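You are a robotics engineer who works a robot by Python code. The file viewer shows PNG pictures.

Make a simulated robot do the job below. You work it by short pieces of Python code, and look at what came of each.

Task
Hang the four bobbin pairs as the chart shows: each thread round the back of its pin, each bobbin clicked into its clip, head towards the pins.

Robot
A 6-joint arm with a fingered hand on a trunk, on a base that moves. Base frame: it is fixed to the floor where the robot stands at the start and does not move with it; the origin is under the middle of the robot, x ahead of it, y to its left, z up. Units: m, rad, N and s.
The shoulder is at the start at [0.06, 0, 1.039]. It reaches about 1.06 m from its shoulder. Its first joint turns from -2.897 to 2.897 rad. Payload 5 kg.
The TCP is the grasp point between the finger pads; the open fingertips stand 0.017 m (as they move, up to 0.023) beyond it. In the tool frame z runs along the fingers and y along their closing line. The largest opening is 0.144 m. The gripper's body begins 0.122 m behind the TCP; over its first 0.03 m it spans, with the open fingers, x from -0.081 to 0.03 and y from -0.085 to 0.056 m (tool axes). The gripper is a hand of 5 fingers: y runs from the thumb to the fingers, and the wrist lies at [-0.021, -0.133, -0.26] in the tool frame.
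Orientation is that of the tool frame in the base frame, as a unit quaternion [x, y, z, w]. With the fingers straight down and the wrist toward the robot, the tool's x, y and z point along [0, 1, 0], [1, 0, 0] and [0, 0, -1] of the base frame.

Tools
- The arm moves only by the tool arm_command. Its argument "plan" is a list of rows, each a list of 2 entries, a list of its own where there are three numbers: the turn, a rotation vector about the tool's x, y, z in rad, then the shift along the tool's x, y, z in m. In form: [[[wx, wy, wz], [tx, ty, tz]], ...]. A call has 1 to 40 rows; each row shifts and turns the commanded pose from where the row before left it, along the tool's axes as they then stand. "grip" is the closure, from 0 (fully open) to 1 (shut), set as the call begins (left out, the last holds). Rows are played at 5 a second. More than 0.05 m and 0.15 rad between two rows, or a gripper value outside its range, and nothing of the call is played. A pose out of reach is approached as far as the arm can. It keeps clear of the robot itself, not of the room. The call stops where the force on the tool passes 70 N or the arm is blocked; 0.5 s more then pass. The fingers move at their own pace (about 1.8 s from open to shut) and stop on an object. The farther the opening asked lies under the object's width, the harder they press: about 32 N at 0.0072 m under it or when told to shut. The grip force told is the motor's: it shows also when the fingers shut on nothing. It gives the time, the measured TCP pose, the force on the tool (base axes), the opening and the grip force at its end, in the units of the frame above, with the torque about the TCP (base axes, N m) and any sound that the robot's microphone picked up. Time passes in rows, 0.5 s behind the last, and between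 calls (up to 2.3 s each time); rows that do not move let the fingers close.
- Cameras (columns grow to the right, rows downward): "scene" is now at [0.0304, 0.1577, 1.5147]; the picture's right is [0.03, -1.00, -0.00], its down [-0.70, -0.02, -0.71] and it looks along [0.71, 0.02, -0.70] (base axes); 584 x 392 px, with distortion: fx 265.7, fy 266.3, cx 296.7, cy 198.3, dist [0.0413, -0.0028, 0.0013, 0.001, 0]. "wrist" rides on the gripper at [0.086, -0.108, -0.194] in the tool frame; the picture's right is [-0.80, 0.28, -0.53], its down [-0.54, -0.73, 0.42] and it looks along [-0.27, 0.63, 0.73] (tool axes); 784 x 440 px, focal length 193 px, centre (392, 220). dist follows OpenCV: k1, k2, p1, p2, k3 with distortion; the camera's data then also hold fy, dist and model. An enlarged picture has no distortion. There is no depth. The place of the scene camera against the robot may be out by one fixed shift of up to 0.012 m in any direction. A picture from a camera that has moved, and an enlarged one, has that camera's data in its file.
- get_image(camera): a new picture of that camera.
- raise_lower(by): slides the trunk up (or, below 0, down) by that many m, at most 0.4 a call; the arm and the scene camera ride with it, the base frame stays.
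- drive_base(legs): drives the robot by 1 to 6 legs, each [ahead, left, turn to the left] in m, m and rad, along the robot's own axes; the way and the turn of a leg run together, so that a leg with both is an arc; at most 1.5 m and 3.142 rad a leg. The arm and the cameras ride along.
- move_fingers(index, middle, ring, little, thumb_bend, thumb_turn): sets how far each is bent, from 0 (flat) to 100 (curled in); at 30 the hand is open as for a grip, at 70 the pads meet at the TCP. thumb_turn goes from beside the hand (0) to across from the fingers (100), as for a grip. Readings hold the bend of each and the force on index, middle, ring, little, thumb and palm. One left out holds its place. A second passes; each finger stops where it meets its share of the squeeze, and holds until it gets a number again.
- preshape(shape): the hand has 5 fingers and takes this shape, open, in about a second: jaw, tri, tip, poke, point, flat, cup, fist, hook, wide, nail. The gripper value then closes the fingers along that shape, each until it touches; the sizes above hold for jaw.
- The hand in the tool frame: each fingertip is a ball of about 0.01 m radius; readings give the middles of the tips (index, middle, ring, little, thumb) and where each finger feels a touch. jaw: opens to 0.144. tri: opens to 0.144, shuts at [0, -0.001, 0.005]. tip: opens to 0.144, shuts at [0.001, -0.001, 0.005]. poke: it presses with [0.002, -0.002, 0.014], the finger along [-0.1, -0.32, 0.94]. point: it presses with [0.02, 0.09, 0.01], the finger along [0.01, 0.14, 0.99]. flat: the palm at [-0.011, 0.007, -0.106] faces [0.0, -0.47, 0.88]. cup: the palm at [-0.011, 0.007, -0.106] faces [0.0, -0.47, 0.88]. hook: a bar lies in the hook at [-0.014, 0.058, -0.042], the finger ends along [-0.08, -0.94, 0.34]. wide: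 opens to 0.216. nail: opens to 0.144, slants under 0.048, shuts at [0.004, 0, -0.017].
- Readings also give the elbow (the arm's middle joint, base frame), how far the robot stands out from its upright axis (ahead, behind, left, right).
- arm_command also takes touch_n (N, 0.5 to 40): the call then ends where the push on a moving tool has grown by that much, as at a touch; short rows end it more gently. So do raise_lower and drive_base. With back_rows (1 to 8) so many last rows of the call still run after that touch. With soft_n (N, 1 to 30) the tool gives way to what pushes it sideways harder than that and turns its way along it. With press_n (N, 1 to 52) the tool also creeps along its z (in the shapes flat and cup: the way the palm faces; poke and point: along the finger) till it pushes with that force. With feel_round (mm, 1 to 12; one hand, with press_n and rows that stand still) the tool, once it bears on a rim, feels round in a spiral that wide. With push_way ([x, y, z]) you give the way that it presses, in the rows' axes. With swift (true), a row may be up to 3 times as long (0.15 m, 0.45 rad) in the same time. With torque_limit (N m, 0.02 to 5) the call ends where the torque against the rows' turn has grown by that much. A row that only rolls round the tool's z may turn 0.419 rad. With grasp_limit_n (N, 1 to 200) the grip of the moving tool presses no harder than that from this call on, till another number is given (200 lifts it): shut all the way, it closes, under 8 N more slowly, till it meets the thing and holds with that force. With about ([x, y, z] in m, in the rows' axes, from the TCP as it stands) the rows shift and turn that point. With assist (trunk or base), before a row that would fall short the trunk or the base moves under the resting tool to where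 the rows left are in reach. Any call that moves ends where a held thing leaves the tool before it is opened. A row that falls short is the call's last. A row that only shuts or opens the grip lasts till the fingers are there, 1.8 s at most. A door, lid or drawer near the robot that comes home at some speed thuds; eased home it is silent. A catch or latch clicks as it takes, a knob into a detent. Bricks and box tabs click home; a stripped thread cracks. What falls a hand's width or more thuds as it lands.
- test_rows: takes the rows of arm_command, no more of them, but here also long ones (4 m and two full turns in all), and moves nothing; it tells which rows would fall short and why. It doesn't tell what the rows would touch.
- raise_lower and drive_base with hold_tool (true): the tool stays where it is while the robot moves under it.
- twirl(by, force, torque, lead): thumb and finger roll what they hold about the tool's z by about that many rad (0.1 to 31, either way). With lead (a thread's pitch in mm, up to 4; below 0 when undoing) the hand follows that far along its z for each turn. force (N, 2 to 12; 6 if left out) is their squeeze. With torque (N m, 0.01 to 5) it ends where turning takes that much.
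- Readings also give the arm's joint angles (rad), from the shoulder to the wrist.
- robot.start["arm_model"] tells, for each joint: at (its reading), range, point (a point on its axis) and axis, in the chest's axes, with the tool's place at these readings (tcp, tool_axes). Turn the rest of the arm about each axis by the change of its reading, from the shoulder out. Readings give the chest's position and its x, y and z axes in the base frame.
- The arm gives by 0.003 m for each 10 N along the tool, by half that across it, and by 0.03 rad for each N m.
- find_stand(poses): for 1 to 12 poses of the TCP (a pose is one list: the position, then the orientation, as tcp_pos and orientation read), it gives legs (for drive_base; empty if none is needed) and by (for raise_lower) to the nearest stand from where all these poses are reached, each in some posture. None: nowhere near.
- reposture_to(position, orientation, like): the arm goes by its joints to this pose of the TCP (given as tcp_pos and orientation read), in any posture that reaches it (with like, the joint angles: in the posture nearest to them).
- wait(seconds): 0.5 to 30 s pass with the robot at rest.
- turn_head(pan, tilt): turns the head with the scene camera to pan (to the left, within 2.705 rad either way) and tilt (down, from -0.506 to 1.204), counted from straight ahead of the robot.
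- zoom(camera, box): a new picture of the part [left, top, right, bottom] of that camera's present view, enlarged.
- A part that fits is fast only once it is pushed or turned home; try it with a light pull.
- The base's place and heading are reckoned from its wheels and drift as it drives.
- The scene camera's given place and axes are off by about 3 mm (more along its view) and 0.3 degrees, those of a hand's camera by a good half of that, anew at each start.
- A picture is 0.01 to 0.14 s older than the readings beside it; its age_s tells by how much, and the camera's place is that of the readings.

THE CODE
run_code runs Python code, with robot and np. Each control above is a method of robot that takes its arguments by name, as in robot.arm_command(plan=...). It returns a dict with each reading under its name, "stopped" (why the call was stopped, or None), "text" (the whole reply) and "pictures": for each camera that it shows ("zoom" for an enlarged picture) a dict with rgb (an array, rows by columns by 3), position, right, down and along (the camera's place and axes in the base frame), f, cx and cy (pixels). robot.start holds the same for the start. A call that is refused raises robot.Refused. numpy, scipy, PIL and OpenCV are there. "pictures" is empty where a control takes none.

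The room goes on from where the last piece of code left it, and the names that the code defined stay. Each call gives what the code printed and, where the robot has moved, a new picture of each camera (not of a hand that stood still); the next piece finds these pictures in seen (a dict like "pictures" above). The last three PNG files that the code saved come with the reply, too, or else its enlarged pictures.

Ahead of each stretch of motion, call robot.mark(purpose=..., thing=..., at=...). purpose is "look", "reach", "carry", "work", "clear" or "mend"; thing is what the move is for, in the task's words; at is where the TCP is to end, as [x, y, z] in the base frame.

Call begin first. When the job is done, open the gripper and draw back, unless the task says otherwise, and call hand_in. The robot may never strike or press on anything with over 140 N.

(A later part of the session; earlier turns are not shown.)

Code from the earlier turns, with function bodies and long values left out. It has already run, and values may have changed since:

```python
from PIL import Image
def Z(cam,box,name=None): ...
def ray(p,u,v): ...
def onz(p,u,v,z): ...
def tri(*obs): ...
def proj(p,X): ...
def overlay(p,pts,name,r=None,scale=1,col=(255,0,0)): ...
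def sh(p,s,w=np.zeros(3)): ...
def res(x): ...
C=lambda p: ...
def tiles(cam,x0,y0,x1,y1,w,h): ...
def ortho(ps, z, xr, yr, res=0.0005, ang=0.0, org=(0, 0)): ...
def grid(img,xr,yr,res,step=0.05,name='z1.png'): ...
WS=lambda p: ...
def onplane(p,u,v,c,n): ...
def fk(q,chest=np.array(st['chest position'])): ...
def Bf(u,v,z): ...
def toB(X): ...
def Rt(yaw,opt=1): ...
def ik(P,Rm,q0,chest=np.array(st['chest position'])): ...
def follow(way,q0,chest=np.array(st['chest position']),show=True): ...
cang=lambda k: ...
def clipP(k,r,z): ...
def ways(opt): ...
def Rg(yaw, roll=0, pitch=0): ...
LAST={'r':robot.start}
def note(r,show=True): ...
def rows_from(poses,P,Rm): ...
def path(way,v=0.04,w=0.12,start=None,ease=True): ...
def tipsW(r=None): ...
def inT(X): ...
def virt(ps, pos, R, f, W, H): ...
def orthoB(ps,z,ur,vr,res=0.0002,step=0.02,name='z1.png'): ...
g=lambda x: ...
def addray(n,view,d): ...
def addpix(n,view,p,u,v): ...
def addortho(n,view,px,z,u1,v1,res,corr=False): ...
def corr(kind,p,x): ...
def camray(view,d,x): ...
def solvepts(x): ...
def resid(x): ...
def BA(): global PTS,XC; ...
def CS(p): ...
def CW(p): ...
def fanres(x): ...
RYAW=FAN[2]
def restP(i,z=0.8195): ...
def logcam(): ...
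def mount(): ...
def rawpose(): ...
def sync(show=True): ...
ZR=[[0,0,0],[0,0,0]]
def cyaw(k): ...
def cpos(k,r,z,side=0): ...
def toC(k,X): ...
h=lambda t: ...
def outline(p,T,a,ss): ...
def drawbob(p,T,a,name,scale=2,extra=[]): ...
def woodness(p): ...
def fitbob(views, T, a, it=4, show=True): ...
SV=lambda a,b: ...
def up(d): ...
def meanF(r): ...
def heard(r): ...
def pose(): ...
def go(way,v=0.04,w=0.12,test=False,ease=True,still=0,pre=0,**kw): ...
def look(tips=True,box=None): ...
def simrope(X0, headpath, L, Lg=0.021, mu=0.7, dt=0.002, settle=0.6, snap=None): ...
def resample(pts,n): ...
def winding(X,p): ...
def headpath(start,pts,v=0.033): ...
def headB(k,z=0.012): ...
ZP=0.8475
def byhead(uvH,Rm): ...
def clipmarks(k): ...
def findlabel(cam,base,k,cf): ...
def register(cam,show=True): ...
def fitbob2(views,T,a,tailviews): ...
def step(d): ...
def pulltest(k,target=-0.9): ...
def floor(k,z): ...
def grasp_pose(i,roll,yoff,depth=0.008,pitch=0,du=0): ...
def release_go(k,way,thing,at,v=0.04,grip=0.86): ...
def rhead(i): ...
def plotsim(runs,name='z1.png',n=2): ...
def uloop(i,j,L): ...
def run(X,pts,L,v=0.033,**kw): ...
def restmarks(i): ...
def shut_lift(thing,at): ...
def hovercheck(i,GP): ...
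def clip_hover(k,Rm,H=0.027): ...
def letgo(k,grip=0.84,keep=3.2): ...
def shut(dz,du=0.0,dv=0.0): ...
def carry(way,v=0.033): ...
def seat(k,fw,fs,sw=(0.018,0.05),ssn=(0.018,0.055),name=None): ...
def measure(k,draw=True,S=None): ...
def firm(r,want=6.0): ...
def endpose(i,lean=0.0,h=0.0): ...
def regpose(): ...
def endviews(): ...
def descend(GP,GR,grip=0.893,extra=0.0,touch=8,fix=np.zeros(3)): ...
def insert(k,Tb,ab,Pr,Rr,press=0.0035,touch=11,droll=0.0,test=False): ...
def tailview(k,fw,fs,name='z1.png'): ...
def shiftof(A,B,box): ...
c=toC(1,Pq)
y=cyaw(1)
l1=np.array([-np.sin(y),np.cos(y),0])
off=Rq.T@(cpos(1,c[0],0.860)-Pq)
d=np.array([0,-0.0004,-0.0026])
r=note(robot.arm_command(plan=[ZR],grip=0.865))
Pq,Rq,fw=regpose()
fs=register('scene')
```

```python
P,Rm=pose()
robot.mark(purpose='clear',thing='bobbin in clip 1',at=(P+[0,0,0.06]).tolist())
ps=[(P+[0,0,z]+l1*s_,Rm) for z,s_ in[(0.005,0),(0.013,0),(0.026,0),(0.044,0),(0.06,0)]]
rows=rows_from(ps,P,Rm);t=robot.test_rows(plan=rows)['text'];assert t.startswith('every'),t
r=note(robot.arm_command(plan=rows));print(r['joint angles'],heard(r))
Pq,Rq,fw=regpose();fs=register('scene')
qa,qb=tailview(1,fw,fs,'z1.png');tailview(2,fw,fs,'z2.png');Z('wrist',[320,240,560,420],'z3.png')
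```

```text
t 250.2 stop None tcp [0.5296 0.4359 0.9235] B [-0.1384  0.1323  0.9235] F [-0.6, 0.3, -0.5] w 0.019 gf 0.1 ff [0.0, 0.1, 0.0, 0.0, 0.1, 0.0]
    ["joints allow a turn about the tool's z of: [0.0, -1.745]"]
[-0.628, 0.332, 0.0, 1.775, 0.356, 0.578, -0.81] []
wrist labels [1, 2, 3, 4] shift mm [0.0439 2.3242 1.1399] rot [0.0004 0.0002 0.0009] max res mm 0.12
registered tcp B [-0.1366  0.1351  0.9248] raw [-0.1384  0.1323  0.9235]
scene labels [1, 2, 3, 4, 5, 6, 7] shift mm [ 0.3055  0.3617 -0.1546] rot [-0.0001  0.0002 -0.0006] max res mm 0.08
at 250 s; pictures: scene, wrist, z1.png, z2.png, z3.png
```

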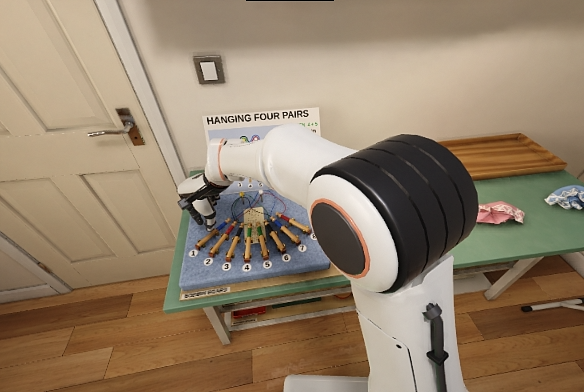

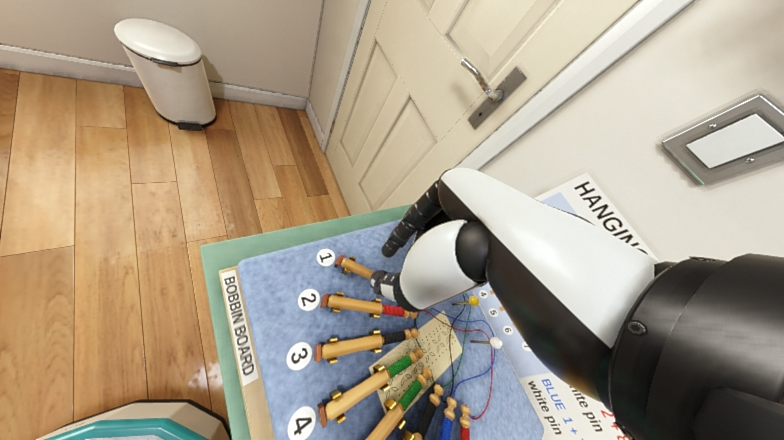

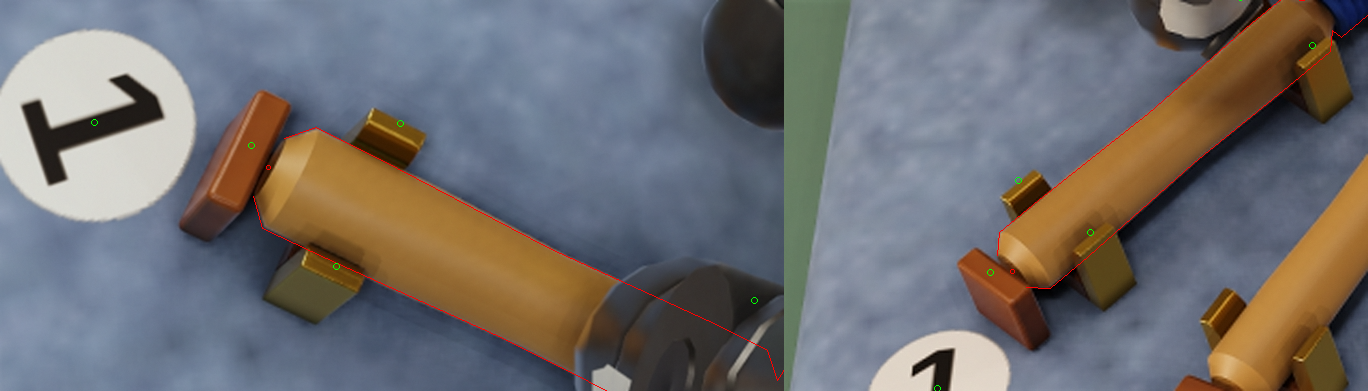

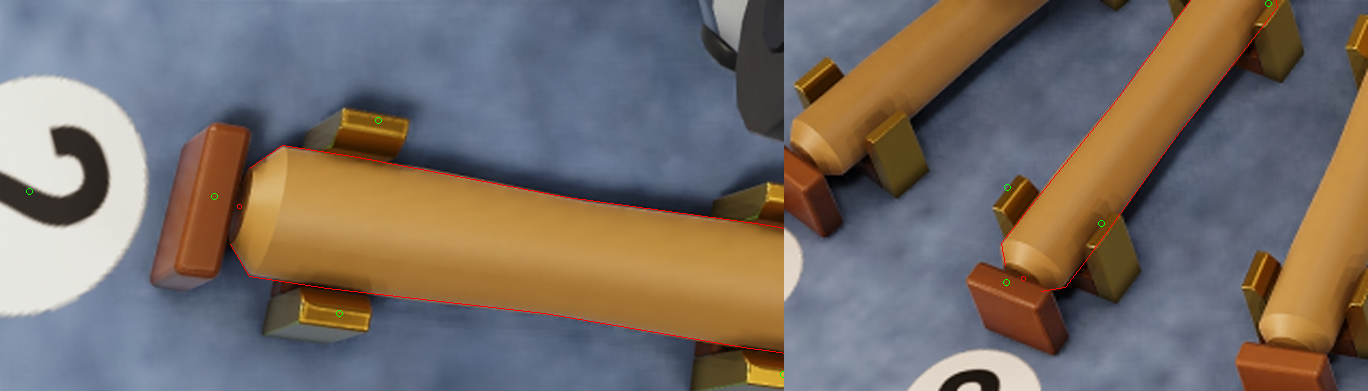

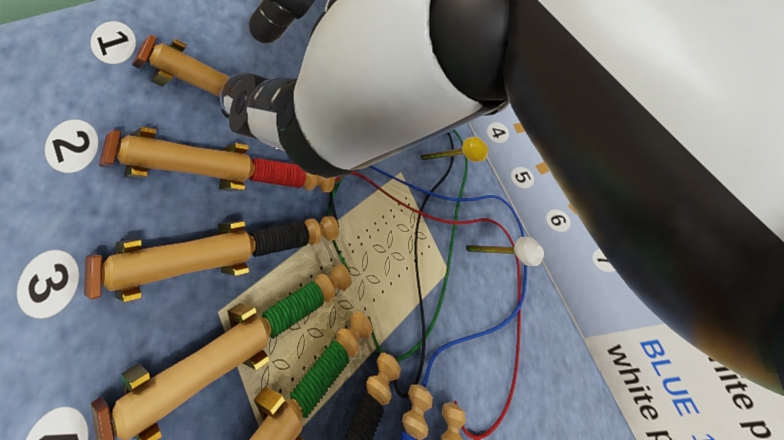

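```python
P,Rm=pose()
way=[(Bf(-0.165,0.07,0.99),Rg(cyaw(1)+0.15,-0.03,-0.08)),(Bf(-0.22,-0.24,1.05),Rg(RYAW-0.15,0,-0.08))]
follow([('w',a_,b_) for a_,b_ in way],LAST['r']['joint angles'])
robot.mark(purpose='clear',thing='the hung bobbin pairs',at=way[-1][0].tolist())
r=go(way,v=0.04,grip=0.0,still=2);print(r['joint angles'],heard(r))
sync()
Z('scene',[185,178,335,280],'z1.png');Z('scene',[220,185,305,242],'z2.png')
fs=register('scene')
ts=[fs(t) for t in tiles('scene',185,180,330,275,52,35)]
orthoB(ts,ZP+0.001,(-0.27,0.08),(-0.22,0.21),res=0.0004,step=0.04,name='z3.png')
```

```text
w        [-0.5   0.19  0.    1.79  0.36  0.89 -1.18] err 0.0000 dq 0.20 elbow [0.15 0.05 1.38] wr [0.5  0.24 1.25]
w        [ 0.15  0.19  0.    1.65  0.03  1.85 -2.42] err 0.0000 dq 0.17 elbow [ 0.16 -0.02  1.38] wr [ 0.57 -0.08  1.31]
t 254.0 stop None tcp [0.519  0.056  1.0516] B [-0.2187 -0.2391  1.0516] F [0.3, 0.2, 0.7] w 0.1368 gf 0.1 ff [0.0, 0.1, 0.0, 0.0, 0.1, 0.0]
    ['mean force: [0.02, 0.0, 0.26]', "joints allow a turn about the tool's z of: [4.014, -0.524]"]
[0.145, 0.192, 0.0, 1.644, 0.026, 1.859, -2.416] []
cam-derived tcp [0.5193 0.0566 1.0498] B [-0.2184 -0.2386  1.0498] diff [ 0.2519  0.6034 -1.825 ] rot [-0.      0.      0.0002]
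scene labels [1, 2, 3, 4, 5, 6, 7, 8] shift mm [ 0.5553  0.3947 -0.0625] rot [ 0.0001  0.0006 -0.0008] max res mm 0.11
at 264 s; pictures: scene, wrist, z1.png, z2.png, z3.png
```

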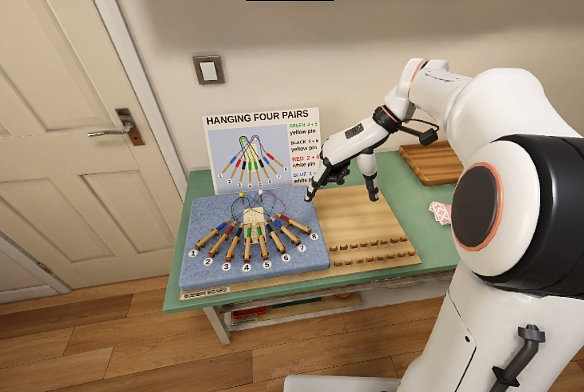

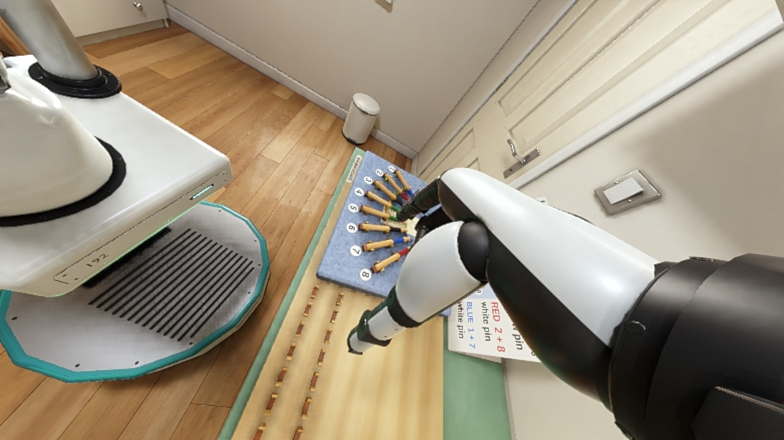

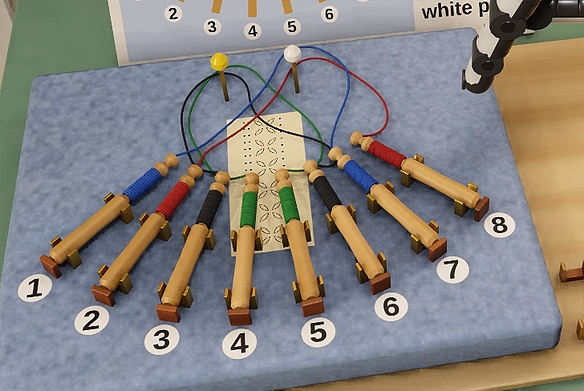

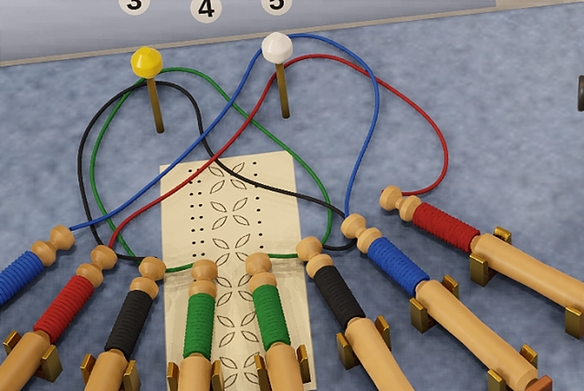

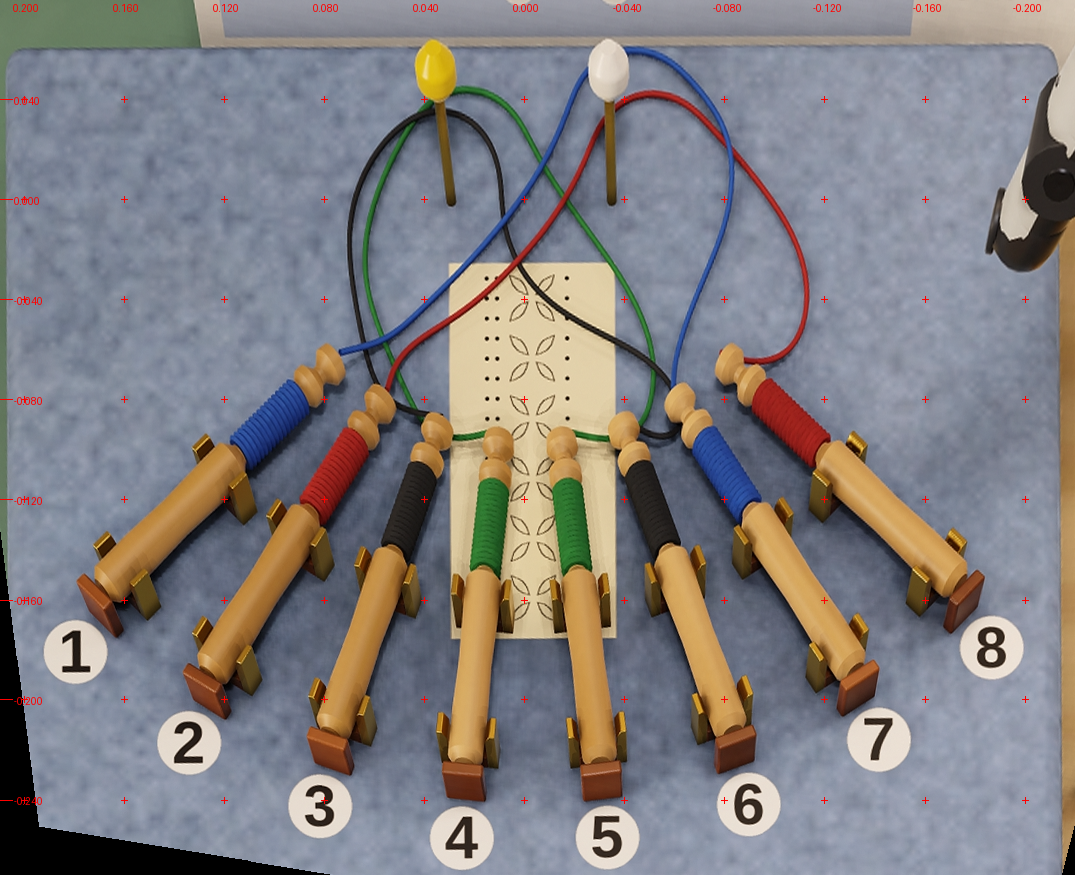

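```python
Z('scene',[198,102,326,198],'z1.png')
fw=register('wrist')
ims=[]
bs=fs(robot.get_image(camera='scene')['pictures']['scene'])
for k in range(1,9):
    y=cyaw(k);a=np.array([np.cos(y),np.sin(y),0]);u,v=proj(bs,cpos(k,0.175,0.86))
    q=fs(Z('scene',[int(u-29),int(v-22),int(u+29),int(v+22)]))
    ims.append(np.array(drawbob(q,cpos(k,0.2365,0.860),a,None,1)))
h=min(i.shape[0] for i in ims);w=min(i.shape[1] for i in ims);ims=[i[:h,:w] for i in ims]
Image.fromarray(np.vstack([np.hstack(ims[0:2]),np.hstack(ims[2:4])])).save('z2.png')
Image.fromarray(np.vstack([np.hstack(ims[4:6]),np.hstack(ims[6:8])])).save('z3.png')
```

```text
wrist labels [1, 2, 3, 4, 5, 6, 7, 8] shift mm [0.7928 0.5839 1.8351] rot [ 0.0003  0.     -0.0008] max res mm 0.14
at 273 s; pictures: z1.png, z2.png, z3.png
```

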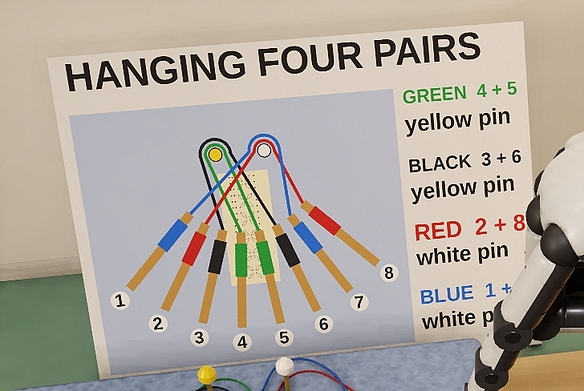

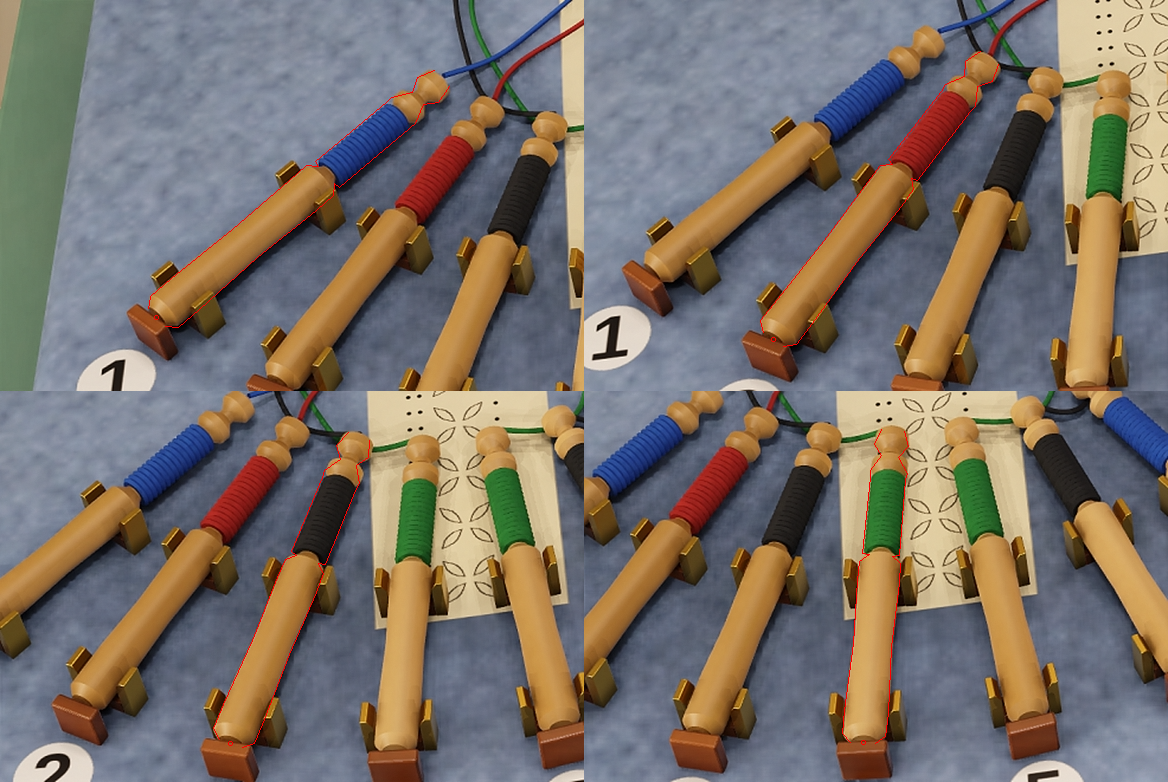

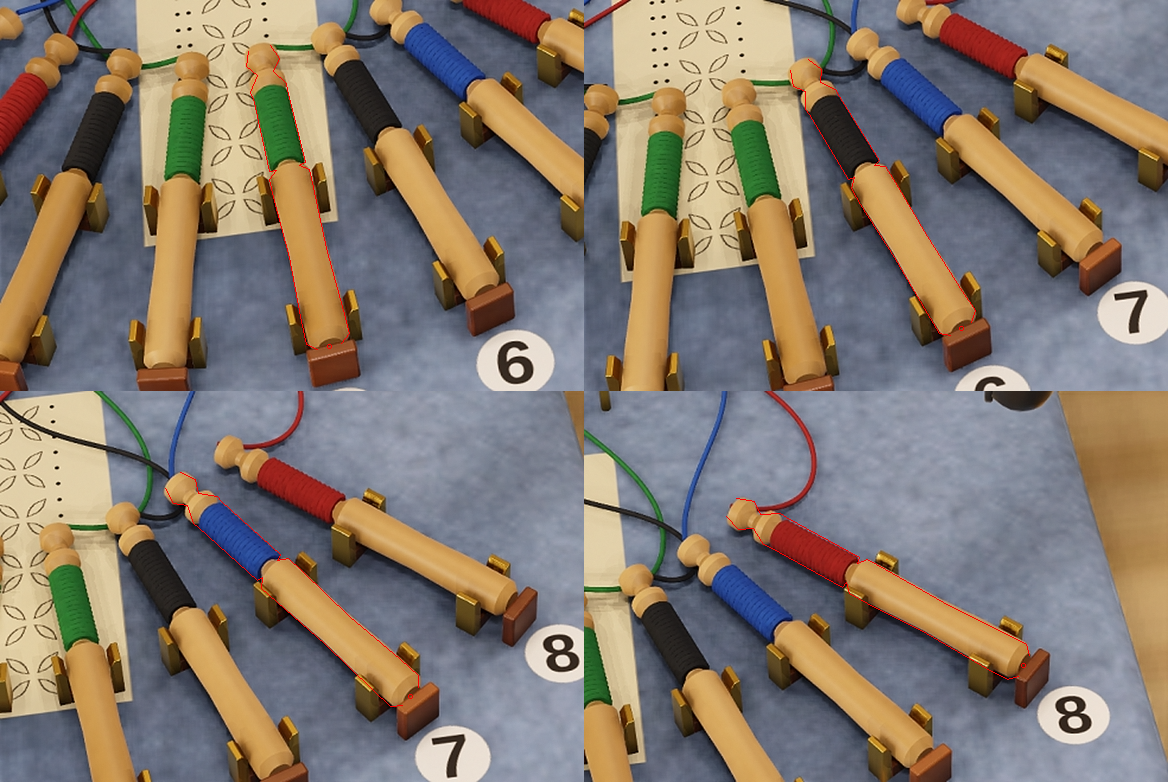

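Request:
hand_in()

```text
Handed in.
```

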